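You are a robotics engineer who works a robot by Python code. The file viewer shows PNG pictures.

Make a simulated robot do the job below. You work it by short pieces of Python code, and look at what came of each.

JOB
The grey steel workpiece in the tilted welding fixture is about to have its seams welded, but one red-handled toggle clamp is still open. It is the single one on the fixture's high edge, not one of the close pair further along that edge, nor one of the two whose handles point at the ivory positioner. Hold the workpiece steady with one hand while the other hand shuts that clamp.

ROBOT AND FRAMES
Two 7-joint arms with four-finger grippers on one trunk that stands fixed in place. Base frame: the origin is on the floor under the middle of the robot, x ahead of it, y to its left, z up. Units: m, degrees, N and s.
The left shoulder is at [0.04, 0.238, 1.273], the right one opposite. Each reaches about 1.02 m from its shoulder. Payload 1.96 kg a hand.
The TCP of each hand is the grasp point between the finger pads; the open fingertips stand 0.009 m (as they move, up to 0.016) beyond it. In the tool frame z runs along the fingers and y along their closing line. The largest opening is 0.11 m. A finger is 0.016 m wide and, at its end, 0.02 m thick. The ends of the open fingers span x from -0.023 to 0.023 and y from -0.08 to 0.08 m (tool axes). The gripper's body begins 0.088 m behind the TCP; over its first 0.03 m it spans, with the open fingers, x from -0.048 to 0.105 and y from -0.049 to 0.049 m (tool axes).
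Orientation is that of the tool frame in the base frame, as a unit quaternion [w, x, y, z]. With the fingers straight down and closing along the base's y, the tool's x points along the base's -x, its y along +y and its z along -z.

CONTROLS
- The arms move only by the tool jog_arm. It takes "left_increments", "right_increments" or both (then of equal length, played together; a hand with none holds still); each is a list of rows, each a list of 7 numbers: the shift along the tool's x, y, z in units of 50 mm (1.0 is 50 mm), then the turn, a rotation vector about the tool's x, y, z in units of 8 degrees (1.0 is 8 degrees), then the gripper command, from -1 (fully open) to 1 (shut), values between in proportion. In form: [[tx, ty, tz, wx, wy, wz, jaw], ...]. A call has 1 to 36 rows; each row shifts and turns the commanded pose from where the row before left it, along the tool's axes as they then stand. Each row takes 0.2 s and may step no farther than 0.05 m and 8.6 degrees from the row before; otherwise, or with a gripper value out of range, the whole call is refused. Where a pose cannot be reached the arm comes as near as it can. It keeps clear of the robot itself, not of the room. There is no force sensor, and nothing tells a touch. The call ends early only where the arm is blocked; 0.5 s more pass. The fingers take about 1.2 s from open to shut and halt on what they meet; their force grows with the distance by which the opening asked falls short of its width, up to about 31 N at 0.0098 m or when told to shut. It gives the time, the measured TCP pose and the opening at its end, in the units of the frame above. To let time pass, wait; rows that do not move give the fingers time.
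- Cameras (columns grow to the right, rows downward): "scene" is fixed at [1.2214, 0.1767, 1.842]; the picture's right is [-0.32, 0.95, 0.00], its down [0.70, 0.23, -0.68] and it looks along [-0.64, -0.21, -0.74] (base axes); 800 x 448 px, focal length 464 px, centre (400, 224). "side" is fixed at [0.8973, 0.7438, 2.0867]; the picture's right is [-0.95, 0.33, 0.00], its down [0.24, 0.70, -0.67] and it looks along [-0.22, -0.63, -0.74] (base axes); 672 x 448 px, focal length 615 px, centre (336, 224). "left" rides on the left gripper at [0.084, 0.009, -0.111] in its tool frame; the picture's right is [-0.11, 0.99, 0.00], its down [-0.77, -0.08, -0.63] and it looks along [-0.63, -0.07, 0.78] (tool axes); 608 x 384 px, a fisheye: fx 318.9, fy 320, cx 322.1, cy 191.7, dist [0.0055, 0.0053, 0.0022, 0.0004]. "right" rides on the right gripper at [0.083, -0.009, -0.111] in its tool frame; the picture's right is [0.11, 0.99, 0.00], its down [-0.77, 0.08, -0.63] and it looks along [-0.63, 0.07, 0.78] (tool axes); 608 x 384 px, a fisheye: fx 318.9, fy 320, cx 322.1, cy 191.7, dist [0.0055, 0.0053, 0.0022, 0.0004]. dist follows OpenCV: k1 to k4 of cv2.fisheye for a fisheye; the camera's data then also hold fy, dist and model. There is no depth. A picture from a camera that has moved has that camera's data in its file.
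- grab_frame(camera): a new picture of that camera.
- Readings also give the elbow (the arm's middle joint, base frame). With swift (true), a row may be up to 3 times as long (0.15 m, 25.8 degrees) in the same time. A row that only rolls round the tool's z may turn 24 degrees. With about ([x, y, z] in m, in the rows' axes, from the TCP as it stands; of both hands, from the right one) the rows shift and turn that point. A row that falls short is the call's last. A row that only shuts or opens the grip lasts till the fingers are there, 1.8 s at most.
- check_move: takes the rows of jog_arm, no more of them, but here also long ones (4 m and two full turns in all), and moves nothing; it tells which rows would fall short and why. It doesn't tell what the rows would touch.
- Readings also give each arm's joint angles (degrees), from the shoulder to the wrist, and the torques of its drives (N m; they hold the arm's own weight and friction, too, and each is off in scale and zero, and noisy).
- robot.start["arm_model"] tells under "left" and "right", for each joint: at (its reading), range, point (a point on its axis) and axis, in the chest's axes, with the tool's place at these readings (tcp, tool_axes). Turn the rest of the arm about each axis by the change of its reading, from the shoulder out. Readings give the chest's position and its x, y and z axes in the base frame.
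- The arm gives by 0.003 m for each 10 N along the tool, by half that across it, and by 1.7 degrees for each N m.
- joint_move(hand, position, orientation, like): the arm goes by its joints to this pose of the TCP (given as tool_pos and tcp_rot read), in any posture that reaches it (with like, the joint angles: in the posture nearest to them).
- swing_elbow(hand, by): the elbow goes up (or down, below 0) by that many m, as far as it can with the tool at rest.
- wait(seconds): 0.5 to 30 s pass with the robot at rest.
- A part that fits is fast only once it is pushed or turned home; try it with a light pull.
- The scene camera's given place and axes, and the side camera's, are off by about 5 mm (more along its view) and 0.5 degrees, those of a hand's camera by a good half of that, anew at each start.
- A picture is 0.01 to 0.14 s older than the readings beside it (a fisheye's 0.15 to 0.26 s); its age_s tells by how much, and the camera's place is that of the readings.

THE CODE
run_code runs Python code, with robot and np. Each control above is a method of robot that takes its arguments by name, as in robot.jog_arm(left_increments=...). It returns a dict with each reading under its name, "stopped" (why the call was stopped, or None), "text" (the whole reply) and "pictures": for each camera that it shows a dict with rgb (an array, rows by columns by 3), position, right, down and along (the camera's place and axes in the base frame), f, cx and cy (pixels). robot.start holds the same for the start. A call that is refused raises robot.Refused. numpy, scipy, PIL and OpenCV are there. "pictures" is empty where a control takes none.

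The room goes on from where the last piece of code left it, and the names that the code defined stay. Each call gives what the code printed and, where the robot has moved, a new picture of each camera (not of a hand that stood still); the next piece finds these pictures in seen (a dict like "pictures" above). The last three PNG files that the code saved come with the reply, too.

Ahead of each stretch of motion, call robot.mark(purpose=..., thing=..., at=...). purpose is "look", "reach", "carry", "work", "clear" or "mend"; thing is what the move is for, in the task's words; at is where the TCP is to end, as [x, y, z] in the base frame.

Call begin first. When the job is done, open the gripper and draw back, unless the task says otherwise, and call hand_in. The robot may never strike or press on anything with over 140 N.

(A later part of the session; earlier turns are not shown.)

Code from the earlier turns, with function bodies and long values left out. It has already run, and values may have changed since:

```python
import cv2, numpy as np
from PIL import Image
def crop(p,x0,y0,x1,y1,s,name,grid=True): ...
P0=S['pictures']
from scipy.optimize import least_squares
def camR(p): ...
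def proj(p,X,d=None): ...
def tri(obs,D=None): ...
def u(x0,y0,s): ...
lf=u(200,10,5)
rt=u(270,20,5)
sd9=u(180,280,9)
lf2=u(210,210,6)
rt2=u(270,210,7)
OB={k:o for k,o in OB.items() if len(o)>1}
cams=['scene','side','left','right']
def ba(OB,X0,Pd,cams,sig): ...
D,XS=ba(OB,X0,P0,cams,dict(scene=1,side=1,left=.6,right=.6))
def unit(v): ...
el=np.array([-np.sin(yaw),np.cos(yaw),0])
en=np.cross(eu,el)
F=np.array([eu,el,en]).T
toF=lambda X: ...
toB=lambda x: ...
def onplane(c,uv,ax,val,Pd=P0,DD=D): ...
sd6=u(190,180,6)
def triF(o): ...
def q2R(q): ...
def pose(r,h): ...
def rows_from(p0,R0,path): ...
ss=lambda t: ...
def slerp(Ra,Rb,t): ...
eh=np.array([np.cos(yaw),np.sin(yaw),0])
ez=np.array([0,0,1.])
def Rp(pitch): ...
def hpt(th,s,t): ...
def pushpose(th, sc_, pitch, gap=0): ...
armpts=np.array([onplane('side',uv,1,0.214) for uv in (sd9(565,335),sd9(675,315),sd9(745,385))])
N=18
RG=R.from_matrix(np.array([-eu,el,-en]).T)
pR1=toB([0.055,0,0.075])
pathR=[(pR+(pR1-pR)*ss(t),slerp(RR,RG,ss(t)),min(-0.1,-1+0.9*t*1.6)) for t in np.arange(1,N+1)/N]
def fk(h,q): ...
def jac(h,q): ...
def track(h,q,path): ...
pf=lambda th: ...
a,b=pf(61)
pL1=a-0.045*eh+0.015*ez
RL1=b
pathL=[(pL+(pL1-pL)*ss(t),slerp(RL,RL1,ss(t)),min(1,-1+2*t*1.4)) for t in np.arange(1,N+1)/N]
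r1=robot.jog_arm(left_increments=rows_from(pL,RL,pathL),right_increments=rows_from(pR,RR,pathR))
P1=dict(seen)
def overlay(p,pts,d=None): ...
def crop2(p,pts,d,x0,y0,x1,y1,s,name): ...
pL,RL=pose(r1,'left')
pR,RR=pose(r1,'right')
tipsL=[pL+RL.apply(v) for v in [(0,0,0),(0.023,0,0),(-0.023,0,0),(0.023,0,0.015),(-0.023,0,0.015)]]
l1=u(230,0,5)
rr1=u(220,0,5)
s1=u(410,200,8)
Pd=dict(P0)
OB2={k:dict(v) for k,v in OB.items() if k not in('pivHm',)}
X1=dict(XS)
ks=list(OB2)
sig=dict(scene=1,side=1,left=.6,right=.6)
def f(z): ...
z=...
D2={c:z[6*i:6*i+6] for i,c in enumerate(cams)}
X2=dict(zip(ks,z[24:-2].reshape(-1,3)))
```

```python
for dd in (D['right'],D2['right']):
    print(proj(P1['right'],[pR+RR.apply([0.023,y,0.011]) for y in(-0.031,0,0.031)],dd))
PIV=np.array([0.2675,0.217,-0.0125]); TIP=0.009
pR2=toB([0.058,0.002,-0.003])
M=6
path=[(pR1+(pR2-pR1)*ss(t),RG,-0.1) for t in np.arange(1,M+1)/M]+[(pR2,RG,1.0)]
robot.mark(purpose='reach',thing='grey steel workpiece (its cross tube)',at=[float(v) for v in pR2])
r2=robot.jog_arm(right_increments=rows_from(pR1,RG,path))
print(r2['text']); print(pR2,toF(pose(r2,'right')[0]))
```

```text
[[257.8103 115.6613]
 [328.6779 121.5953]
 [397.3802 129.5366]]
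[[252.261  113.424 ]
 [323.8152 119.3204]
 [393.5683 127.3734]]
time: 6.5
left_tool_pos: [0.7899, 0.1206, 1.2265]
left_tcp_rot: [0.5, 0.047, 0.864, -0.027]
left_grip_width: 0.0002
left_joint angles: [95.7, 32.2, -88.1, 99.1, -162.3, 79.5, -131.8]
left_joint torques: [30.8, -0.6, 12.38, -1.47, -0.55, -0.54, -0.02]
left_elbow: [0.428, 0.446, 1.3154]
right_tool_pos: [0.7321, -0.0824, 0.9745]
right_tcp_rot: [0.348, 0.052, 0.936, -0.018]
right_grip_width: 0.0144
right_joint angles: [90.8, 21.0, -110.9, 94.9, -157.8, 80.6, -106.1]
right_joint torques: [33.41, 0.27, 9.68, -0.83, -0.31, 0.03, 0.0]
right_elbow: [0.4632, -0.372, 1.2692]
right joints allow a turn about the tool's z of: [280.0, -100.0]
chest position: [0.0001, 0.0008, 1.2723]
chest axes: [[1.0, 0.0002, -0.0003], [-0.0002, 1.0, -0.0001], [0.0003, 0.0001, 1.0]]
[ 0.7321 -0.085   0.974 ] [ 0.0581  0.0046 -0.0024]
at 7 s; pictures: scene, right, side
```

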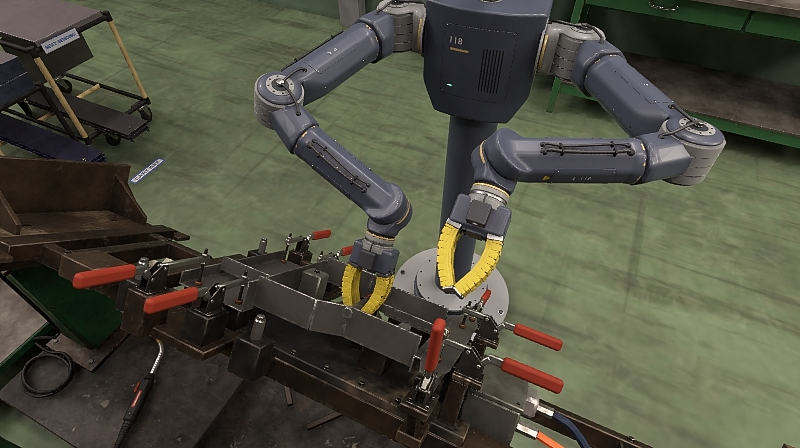

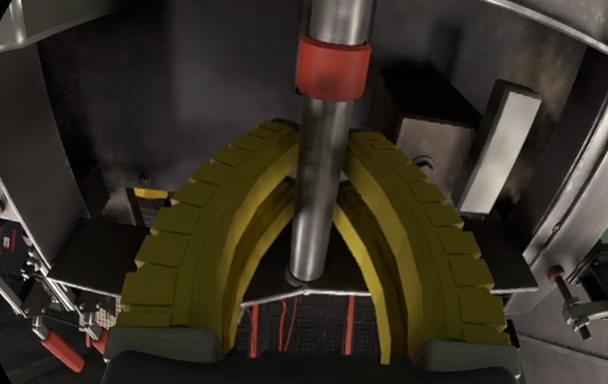

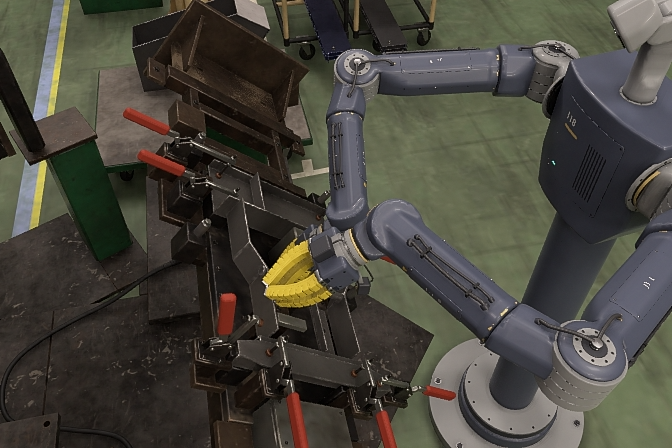

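```python
PIV=np.array([0.2675,0.218,-0.0125])
from scipy.interpolate import PchipInterpolator
ths=np.linspace(61,0,25)
W=[(pL1,30.0)]+[(pf(th)[0],30+3*(1-th/61)) for th in ths]
Wp=np.array([w[0] for w in W]); Wa=np.array([w[1] for w in W])
L=np.r_[0,np.cumsum(np.linalg.norm(np.diff(Wp,axis=0),axis=1))]
ip=PchipInterpolator(L,Wp); ia=PchipInterpolator(L,Wa)
M=18; ts=np.arange(1,M+1)/M
pathL=[(ip(L[-1]*ss(t)),Rp(float(ia(L[-1]*ss(t)))),1.0) for t in ts]
pR3=pR2+0.002*el
pathR=[(pR2+(pR3-pR2)*min(1,t*6),RG,1.0) for t in ts]
rl=rows_from(pL1,RL1,pathL); rr=rows_from(pR2,RG,pathR)
c=robot.check_move(left_increments=rl,right_increments=rr); print(c['text'],L[-1],pathL[-1][0])
if 'every row is in reach' in c['text']:
    robot.mark(purpose='work',thing='open red-handled toggle clamp (push its handle shut)',at=[float(v) for v in pathL[-1][0]])
    r3=robot.jog_arm(left_increments=rl,right_increments=rr)
    print(r3['text']); cmdL=pathL[-1][:2]
    print('left error (tool axes)',cmdL[1].inv().apply(pose(r3,'left')[0]-cmdL[0]))
```

```text
every row is in reach 0.19696853129109856 [0.9764 0.1054 1.2172]
time: 10.3
left_tool_pos: [0.9758, 0.1045, 1.2184]
left_tcp_rot: [0.474, 0.05, 0.879, -0.028]
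left_grip_width: 0.0002
left_joint angles: [95.0, 9.8, -88.9, 41.9, -132.6, 52.7, -156.5]
left_joint torques: [36.77, -0.77, 7.14, -1.34, -0.29, -1.14, 0.13]
left_elbow: [0.479, 0.2798, 1.3116]
right_tool_pos: [0.7321, -0.0823, 0.9743]
right_tcp_rot: [0.348, 0.053, 0.936, -0.019]
right_grip_width: 0.0147
right_joint angles: [90.8, 20.9, -110.9, 94.8, -157.9, 80.7, -106.1]
right_joint torques: [33.39, -1.78, 11.42, 0.95, -0.31, -0.46, 0.12]
right_elbow: [0.4616, -0.3653, 1.2673]
left joints allow a turn about the tool's z of: [20.0, -340.0]
right joints allow a turn about the tool's z of: [280.0, -100.0]
chest position: [-0.0003, 0.0006, 1.2723]
chest axes: [[1.0, 0.0001, 0.0], [-0.0001, 1.0, 0.0001], [0.0, -0.0001, 1.0]]
left error (tool axes) [-0.0007 -0.001  -0.0011]
at 10 s; pictures: scene, left, side
```

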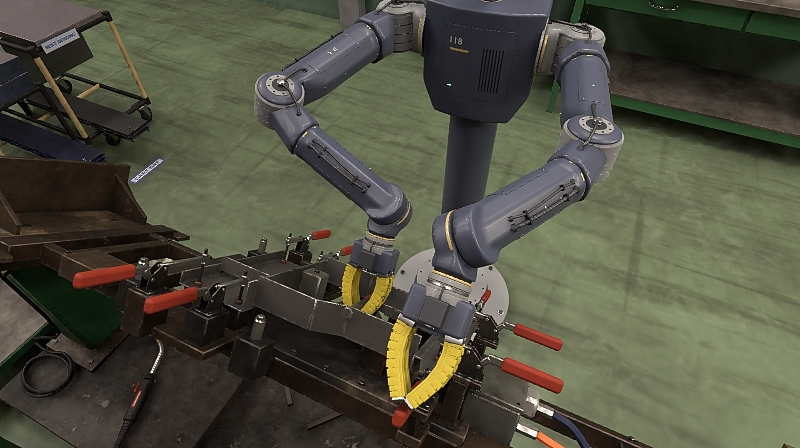

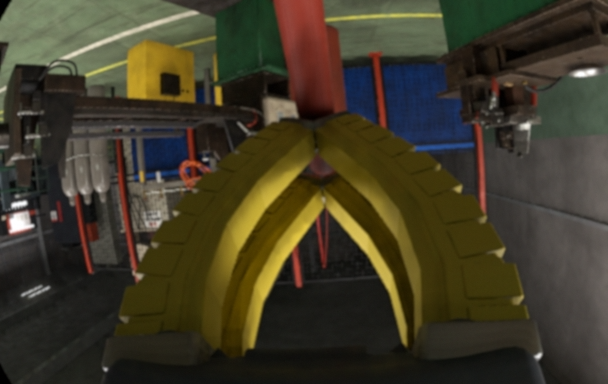

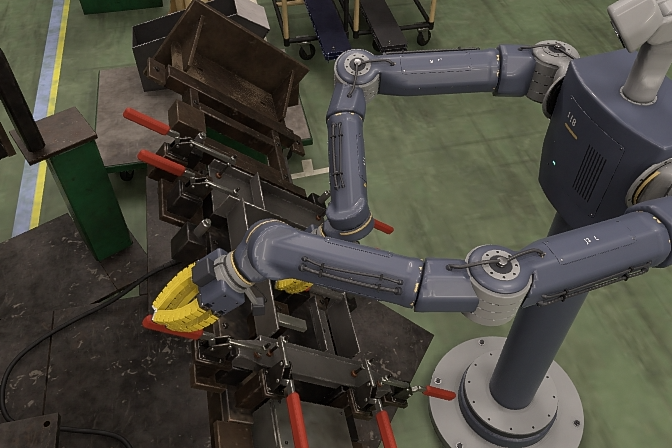

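```python
P3=dict(seen)
def hoff(th,s,t): return hpt(th,s,t)-0.001*el
pts=[hoff(0,s,t) for s in (0.038,0.09,0.147) for t in (0.0065,0.0335)]+[toB(PIV+[0,0.01,0])]
crop2(P3['side'],pts,D2['side'],130,280,300,390,8,'a.png')
crop2(P3['scene'],[hoff(0,0.144,0.02),hoff(5,0.144,0.02),hoff(-5,0.144,0.02)],D2['scene'],370,360,450,445,10,'b.png')
crop2(P3['left'],[hoff(0,s,0.0335) for s in (0.05,0.07,0.09,0.11,0.13,0.147)],D2['left'],230,0,410,220,5,'c.png')
def gravity_free(h,r): 
    return np.array(r[h+'_joint torques'])
print(jac('left',r3['left_joint angles']).T@np.r_[en*10,0,0,0])
```

```text
[ 6.7307 -0.116   2.1204  0.735  -0.2625 -0.5027 -0.    ]
at 10 s; pictures: a.png, b.png, c.png
```

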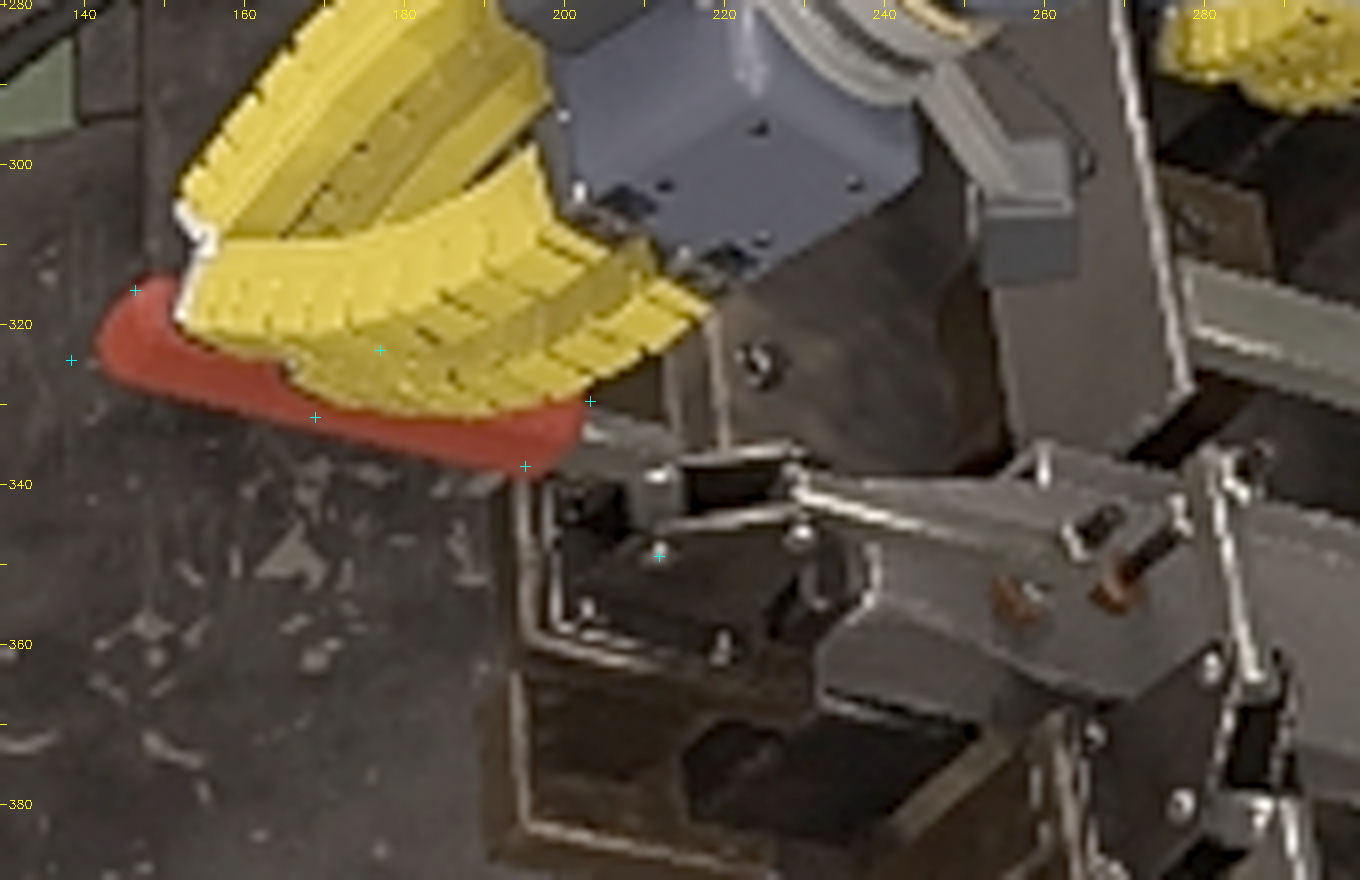

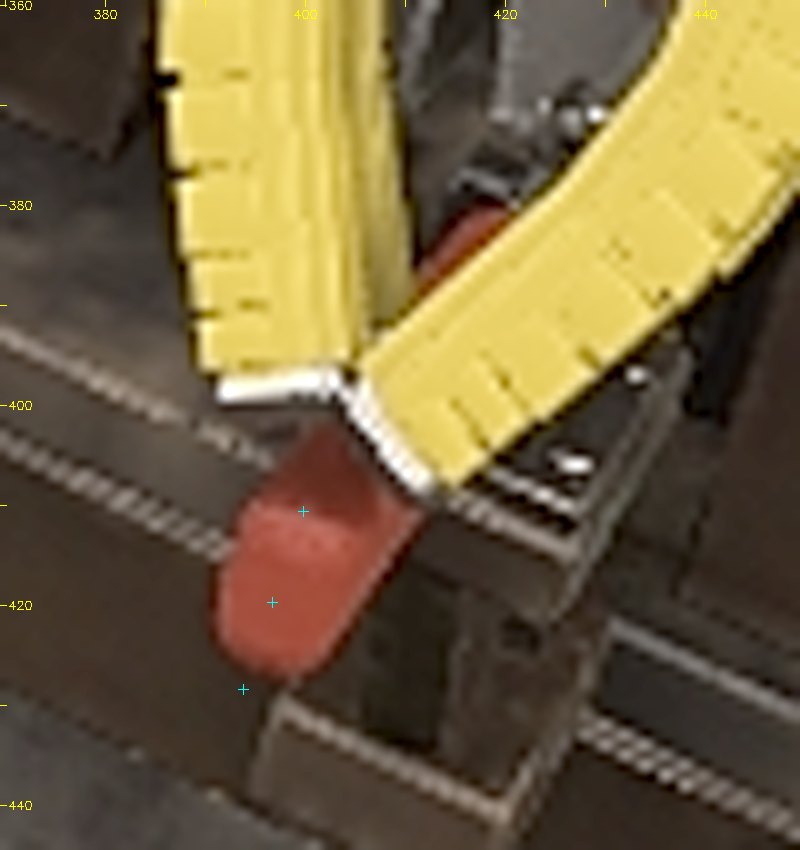

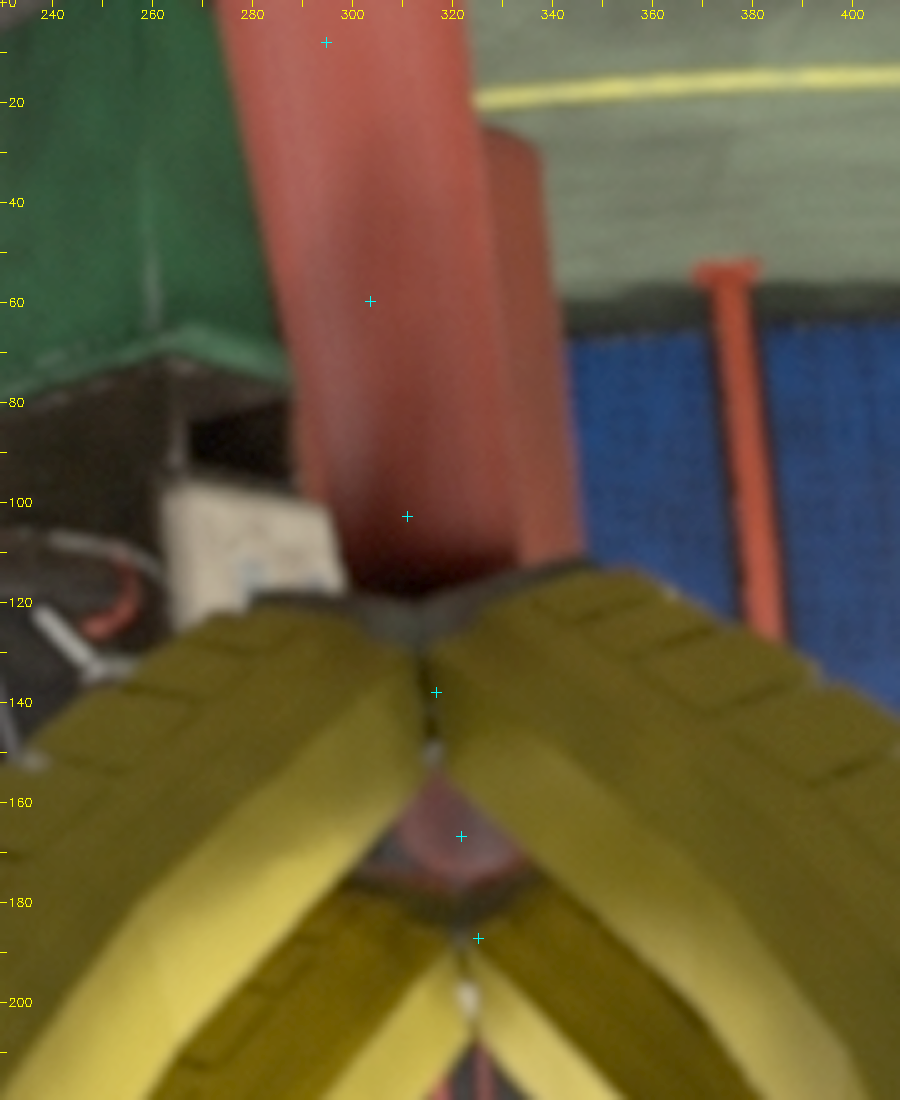

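```python
pe=cmdL[0]-0.005*en
path=[(cmdL[0]+(pe-cmdL[0])*t,cmdL[1],1.0) for t in (0.4,0.8,1.0)]
robot.mark(purpose='work',thing='red-handled toggle clamp (press its handle home)',at=[float(v) for v in pe])
r4=robot.jog_arm(left_increments=rows_from(*cmdL,path)); cmdL=(pe,cmdL[1])
print(r4['text'])
print('moved (fixture axes)',(pose(r4,'left')[0]-pose(r3,'left')[0])@F,'error',(pose(r4,'left')[0]-pe)@F)
print(np.array(r4['left_joint torques'])-r3['left_joint torques'])
P4={c:robot.grab_frame(camera=c)['pictures'][c] for c in ('side','scene')}
crop2(P4['side'],pts,D2['side'],130,280,300,390,8,'a.png')
crop2(P4['scene'],[hoff(0,0.144,0.02),hoff(5,0.144,0.02),hoff(-5,0.144,0.02)],D2['scene'],370,360,450,445,10,'b.png')
```

```text
time: 11.2
left_tool_pos: [0.9782, 0.1049, 1.2166]
left_tcp_rot: [0.474, 0.05, 0.879, -0.028]
left_grip_width: 0.0012
left_joint angles: [94.9, 9.3, -88.8, 40.6, -132.0, 52.3, -157.3]
left_joint torques: [31.65, -0.28, 5.81, -2.48, -0.07, -0.97, 0.04]
left_elbow: [0.4786, 0.278, 1.3132]
right_tool_pos: [0.7321, -0.0823, 0.9743]
right_tcp_rot: [0.348, 0.053, 0.936, -0.019]
right_grip_width: 0.0147
right_joint angles: [90.8, 20.9, -110.9, 94.7, -157.8, 80.6, -106.1]
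right_joint torques: [34.18, -2.02, 11.54, 0.46, -0.35, -0.63, -0.03]
right_elbow: [0.4616, -0.3653, 1.2673]
left joints allow a turn about the tool's z of: [20.0, -340.0]
chest position: [0.0, -0.0003, 1.2729]
chest axes: [[1.0, 0.0, 0.0005], [0.0, 1.0, 0.0], [-0.0005, 0.0, 1.0]]
moved (fixture axes) [ 0.0006  0.0007 -0.0029] error [ 0.001  -0.0003  0.0033]
[-5.12  0.49 -1.33 -1.14  0.22  0.17 -0.09]
at 11 s; pictures: scene, side, a.png, b.png
```

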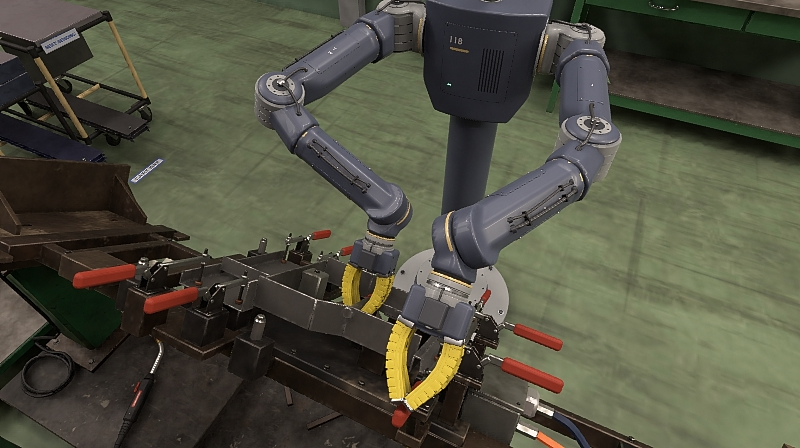

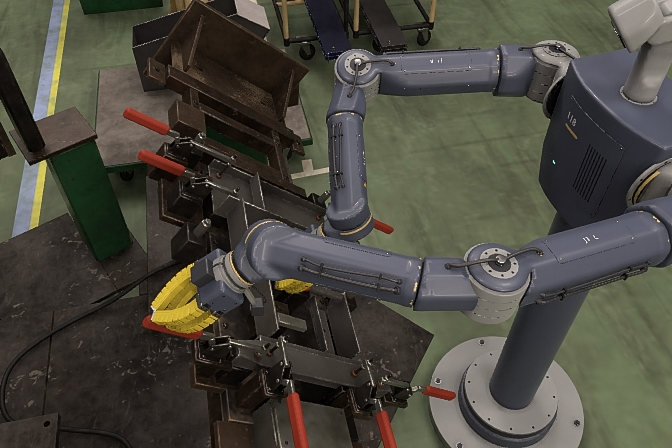

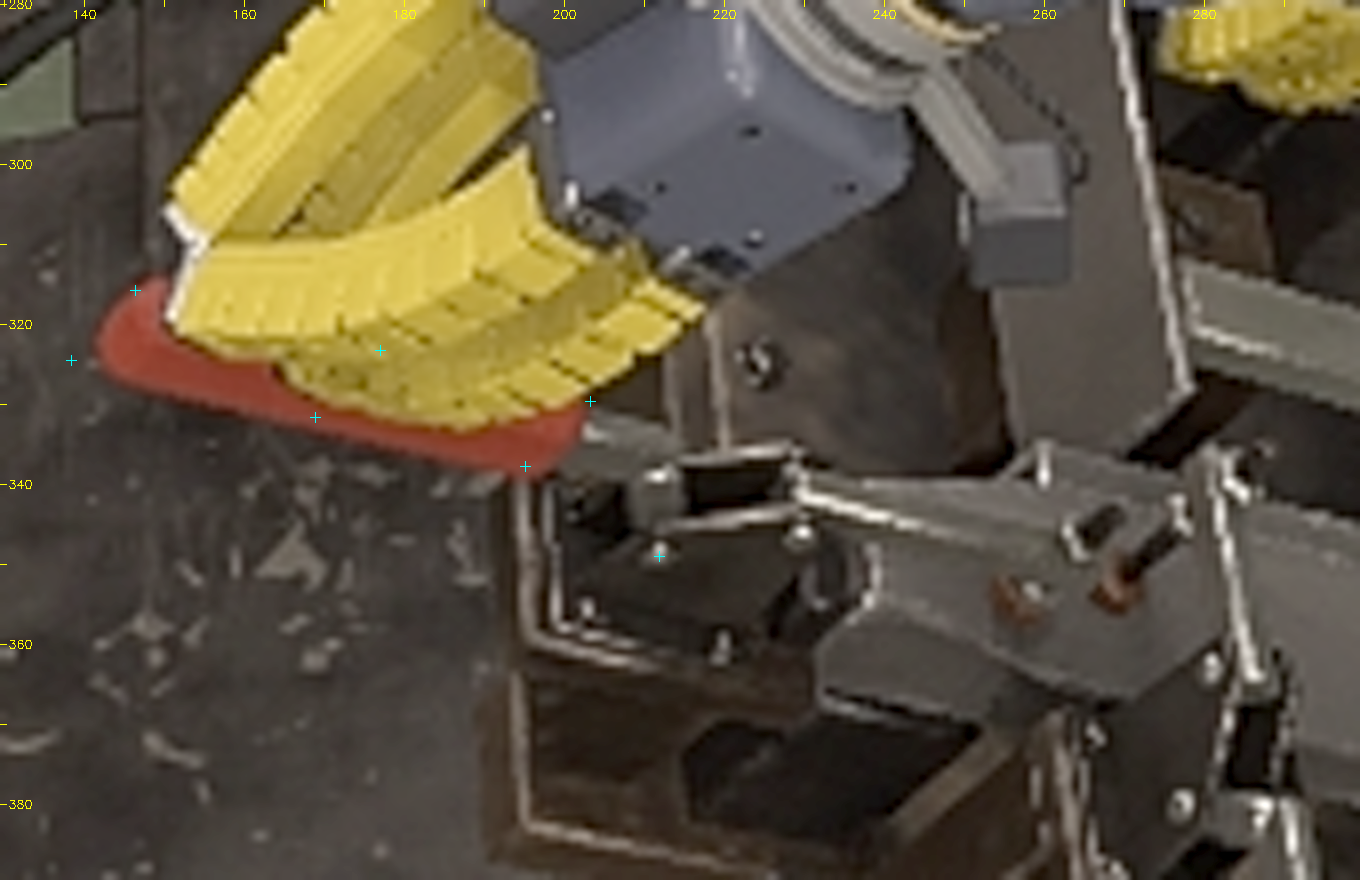

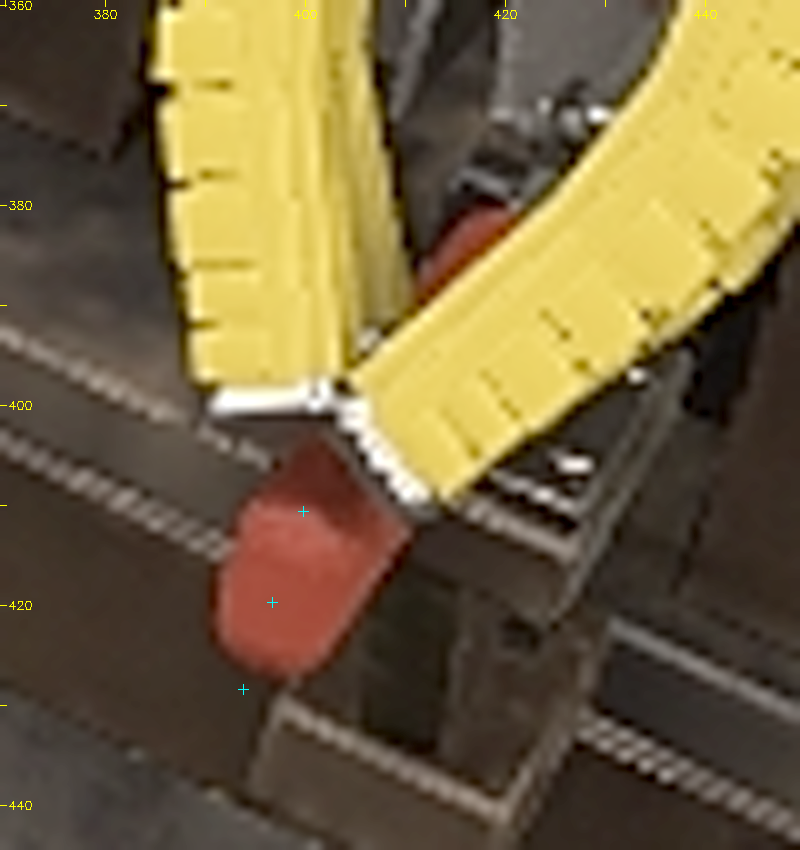

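```python
pb=cmdL[0]+0.15*en-0.09*eh; M=9
Rb=Rp(42)
ctrl=cmdL[0]+0.08*en
bez=lambda a,c,b,t:(1-t)**2*a+2*t*(1-t)*c+t*t*b
path=[(bez(cmdL[0],ctrl,pb,ss(t)),slerp(cmdL[1],Rb,ss(t)),float(np.clip(1-2*(t-0.23)/0.55,-1,1))) for t in np.arange(1,M+1)/M]
rl=rows_from(*cmdL,path)
c=robot.check_move(left_increments=rl); print(c['text'],pb)
if 'every row is in reach' in c['text']:
    robot.mark(purpose='clear',thing='red-handled toggle clamp',at=[float(v) for v in pb])
    r5=robot.jog_arm(left_increments=rl); print(r5['text']); cmdL=(pb,Rb)
    P5={c:robot.grab_frame(camera=c)['pictures'][c] for c in ('side','scene')}
    crop2(P5['side'],pts,D2['side'],130,280,300,390,8,'a.png')
    crop2(P5['scene'],[hoff(0,0.144,0.02),hoff(5,0.144,0.02),hoff(-5,0.144,0.02)],D2['scene'],370,320,490,445,8,'b.png')
```

```text
every row is in reach [0.7928 0.1256 1.327 ]
time: 13.4
left_tool_pos: [0.7939, 0.1248, 1.3268]
left_tcp_rot: [0.407, 0.049, 0.912, -0.022]
left_grip_width: 0.1098
left_joint angles: [112.0, 27.7, -94.2, 84.9, -133.0, 80.8, -146.3]
left_joint torques: [31.26, -2.02, 10.79, -4.22, -0.4, -0.49, 0.1]
left_elbow: [0.4203, 0.4146, 1.4238]
right_tool_pos: [0.7321, -0.0823, 0.9742]
right_tcp_rot: [0.348, 0.052, 0.936, -0.018]
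right_grip_width: 0.0147
right_joint angles: [90.8, 20.9, -110.9, 94.9, -157.8, 80.6, -106.1]
right_joint torques: [34.72, -2.17, 11.66, 0.37, -0.53, -0.64, 0.03]
right_elbow: [0.4616, -0.3653, 1.2673]
left joints allow a turn about the tool's z of: [30.0, -340.0]
chest position: [0.0, 0.0002, 1.2727]
chest axes: [[1.0, -0.0001, -0.0002], [0.0001, 1.0, 0.0], [0.0002, 0.0, 1.0]]
at 13 s; pictures: scene, left, side, a.png, b.png
```

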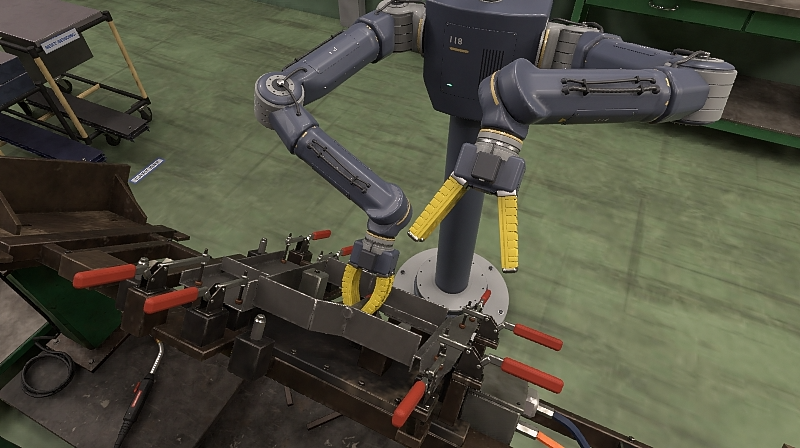

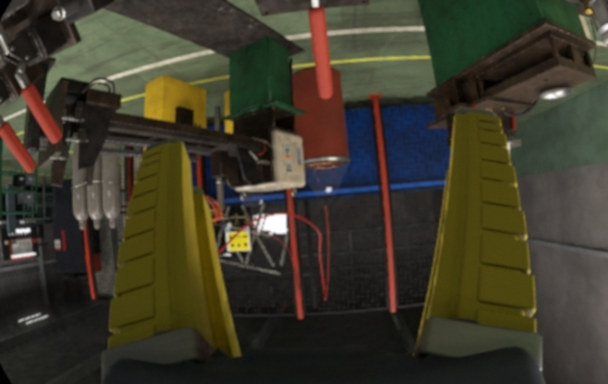

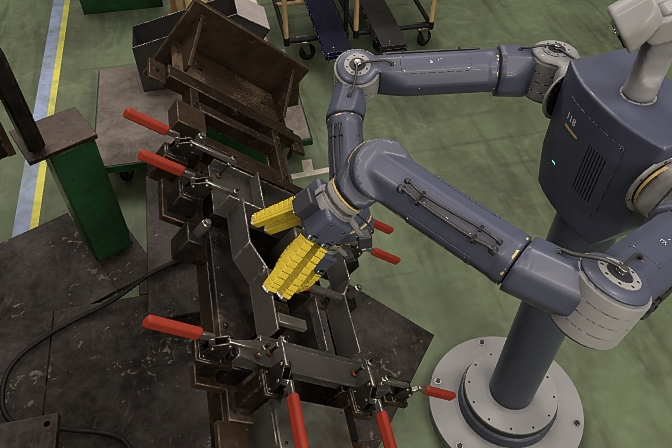

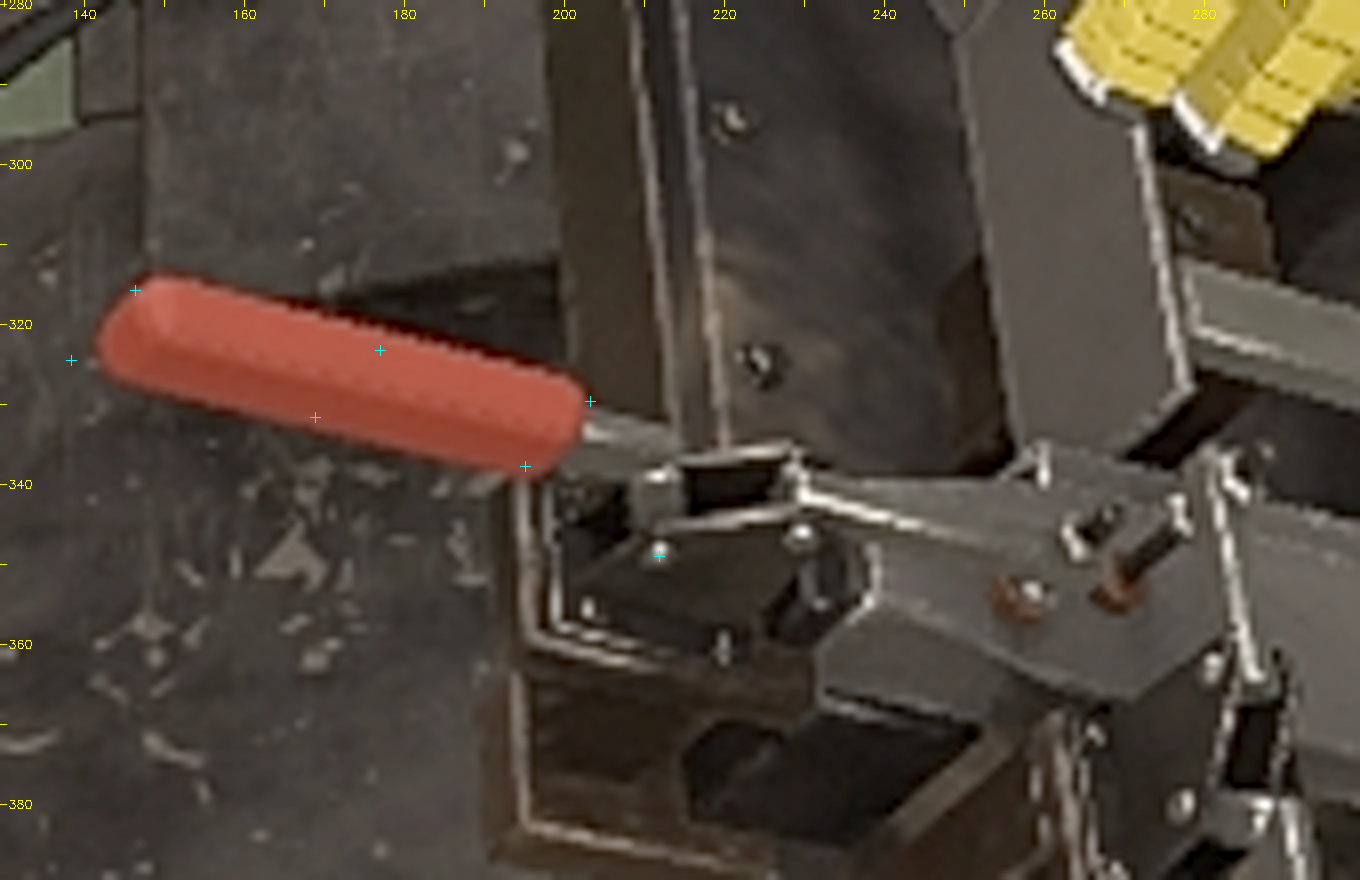

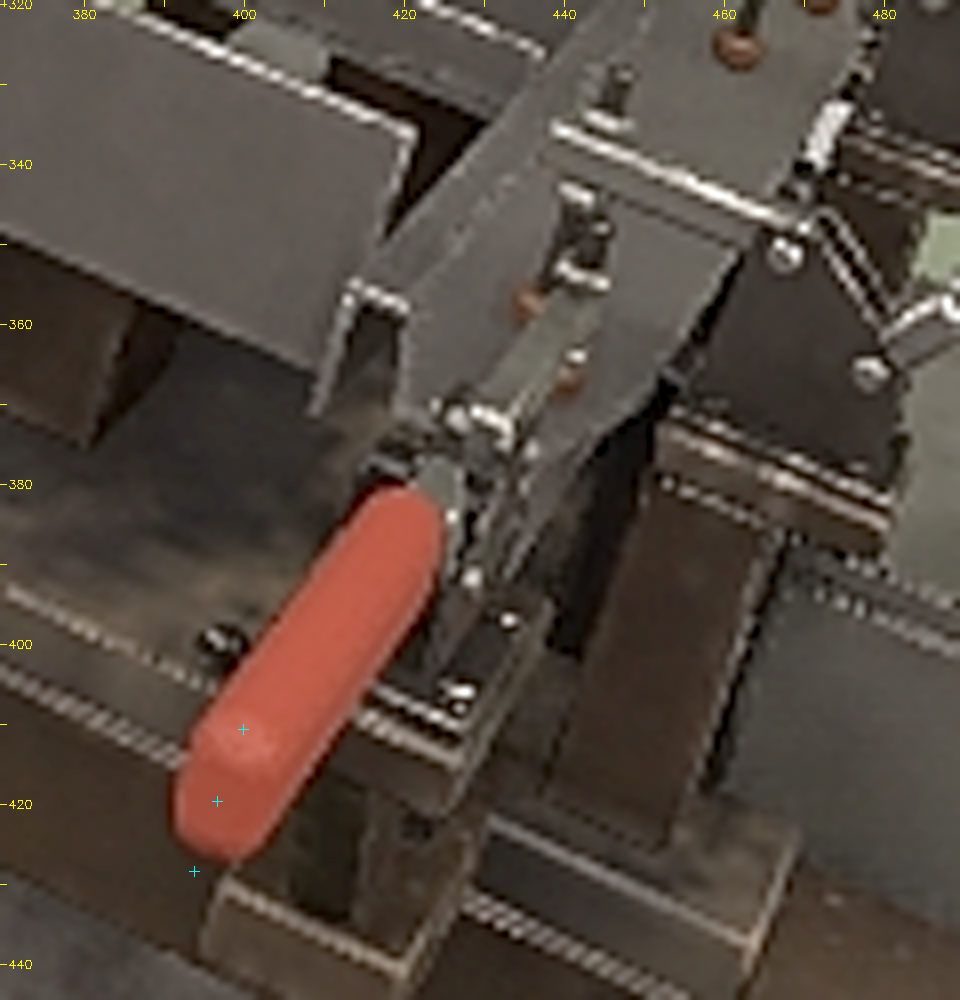

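```python
pad,res=tri([(P5['side'],(256.6,354.5)),(P5['scene'],(440.3,366.5))],[D2['side'],D2['scene']])
print('pad',toF(pad),res.round(1),'neighbour pad',toF(X2['padA']))
pr=pR3+0.20*en; M=9; Rr_=Rp(55)
path=[(pR3,RG,-0.1)]+[(pR3+(pr-pR3)*ss(t),slerp(RG,Rr_,max(0,ss(t)-0.2)/0.8),float(np.clip(-0.1-0.9*(t-0.23)/0.4,-1,-0.1))) for t in np.arange(1,M+1)/M]
rr=rows_from(pR3,RG,path)
c=robot.check_move(right_increments=rr); print(c['text'],pr)
if 'every row is in reach' in c['text'] and abs(toF(pad)[2]-toF(X2['padA'])[2])<0.006:
    robot.mark(purpose='clear',thing='grey steel workpiece',at=[float(v) for v in pr])
    r6=robot.jog_arm(right_increments=rr); print(r6['text'])
    P6={c:robot.grab_frame(camera=c)['pictures'][c] for c in ('side','scene')}
    for c,n in (('scene','a.png'),('side','b.png')):
        d=np.abs(cv2.GaussianBlur(P6[c]['rgb'],(3,3),0).astype(int)-cv2.GaussianBlur(P0[c]['rgb'],(3,3),0).astype(int))
        Image.fromarray(cv2.resize(np.clip(d*4,0,255).astype(np.uint8),None,fx=1.5,fy=1.5)).save(n)
```

```text
pad [ 0.1702  0.2211 -0.0078] [-0.  0. -0. -0.] neighbour pad [ 0.1347  0.2066 -0.0126]
every row is in reach [ 0.6024 -0.0688  1.1254]
time: 16.3
left_tool_pos: [0.7938, 0.1245, 1.3271]
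left_tcp_rot: [0.406, 0.049, 0.912, -0.023]
left_grip_width: 0.1098
left_joint angles: [112.0, 27.6, -94.2, 84.8, -132.8, 80.9, -146.5]
left_joint torques: [30.97, -1.69, 11.04, -4.33, -0.47, -0.59, 0.08]
left_elbow: [0.4199, 0.4154, 1.4223]
right_tool_pos: [0.6034, -0.0702, 1.1255]
right_tcp_rot: [0.301, 0.053, 0.952, -0.015]
right_grip_width: 0.1099
right_joint angles: [107.8, 24.1, -105.7, 117.7, -144.2, 97.8, -106.2]
right_joint torques: [28.94, -0.56, 10.0, -2.18, -0.39, -0.38, -0.09]
right_elbow: [0.4403, -0.3908, 1.393]
right joints allow a turn about the tool's z of: [300.0, -100.0]
chest position: [-0.0001, 0.0002, 1.2727]
chest axes: [[1.0, 0.0, -0.0001], [0.0, 1.0, 0.0], [0.0001, 0.0, 1.0]]
at 16 s; pictures: scene, right, side, a.png, b.png
```

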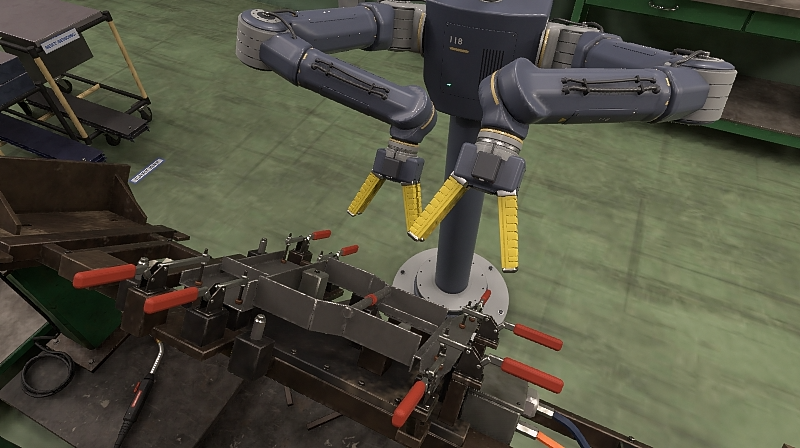

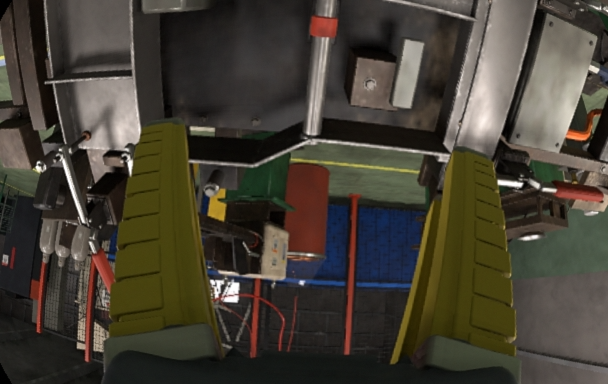

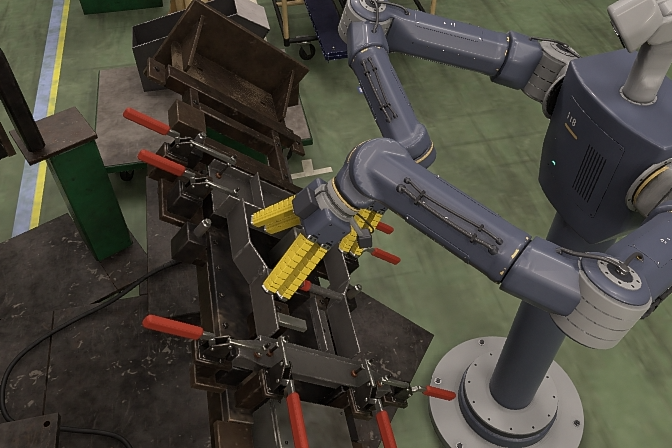

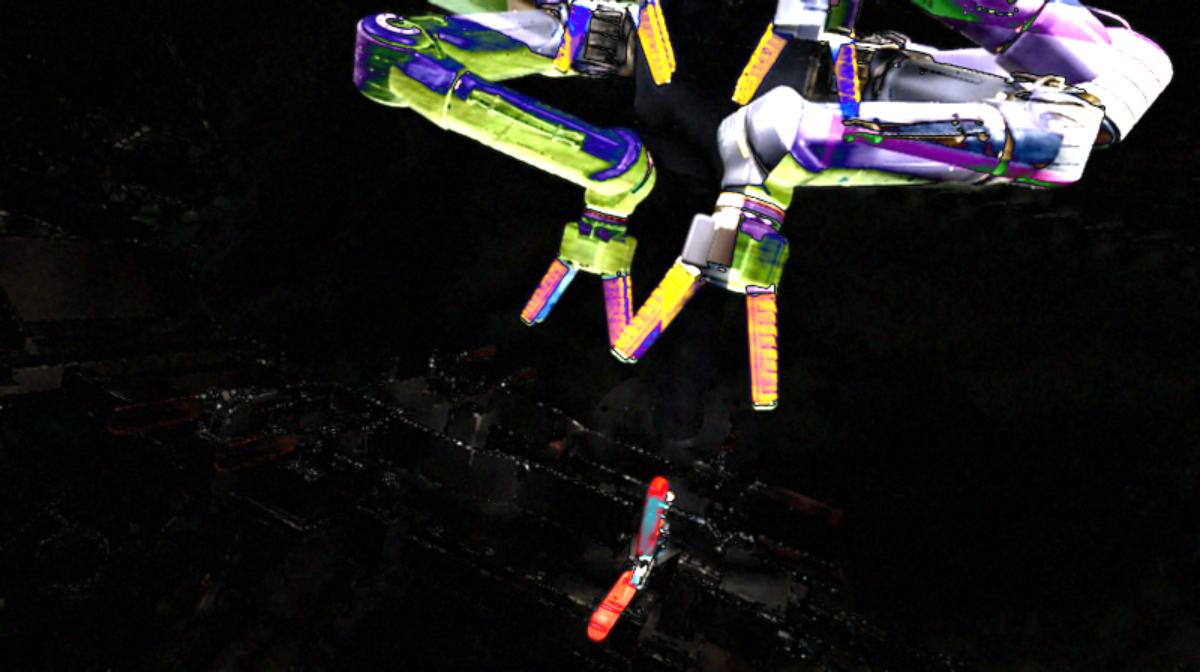

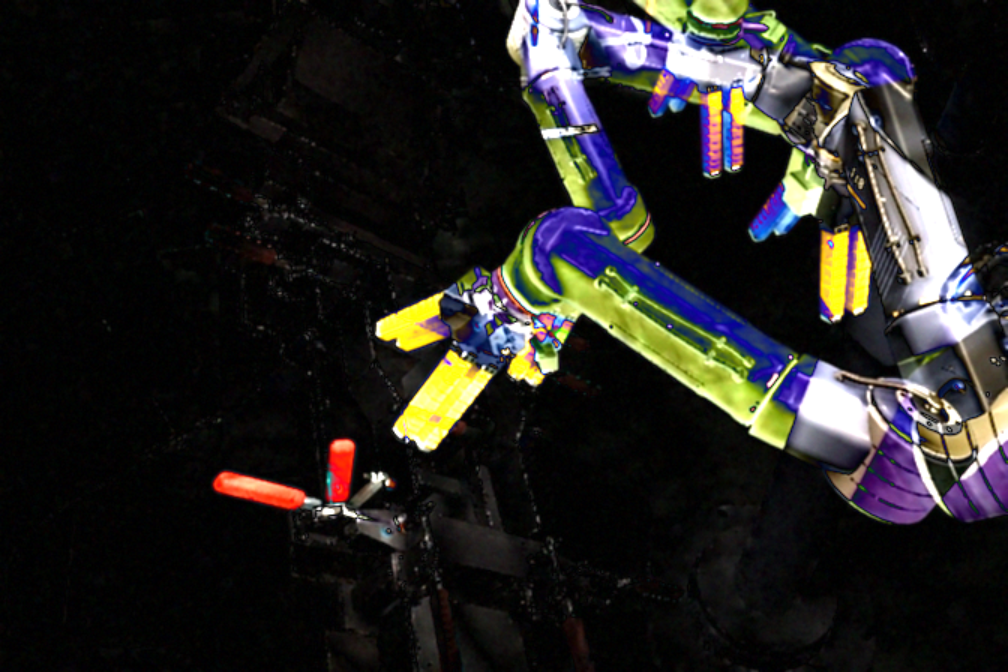

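Request:
hand_in()

```text
Handed in.
```

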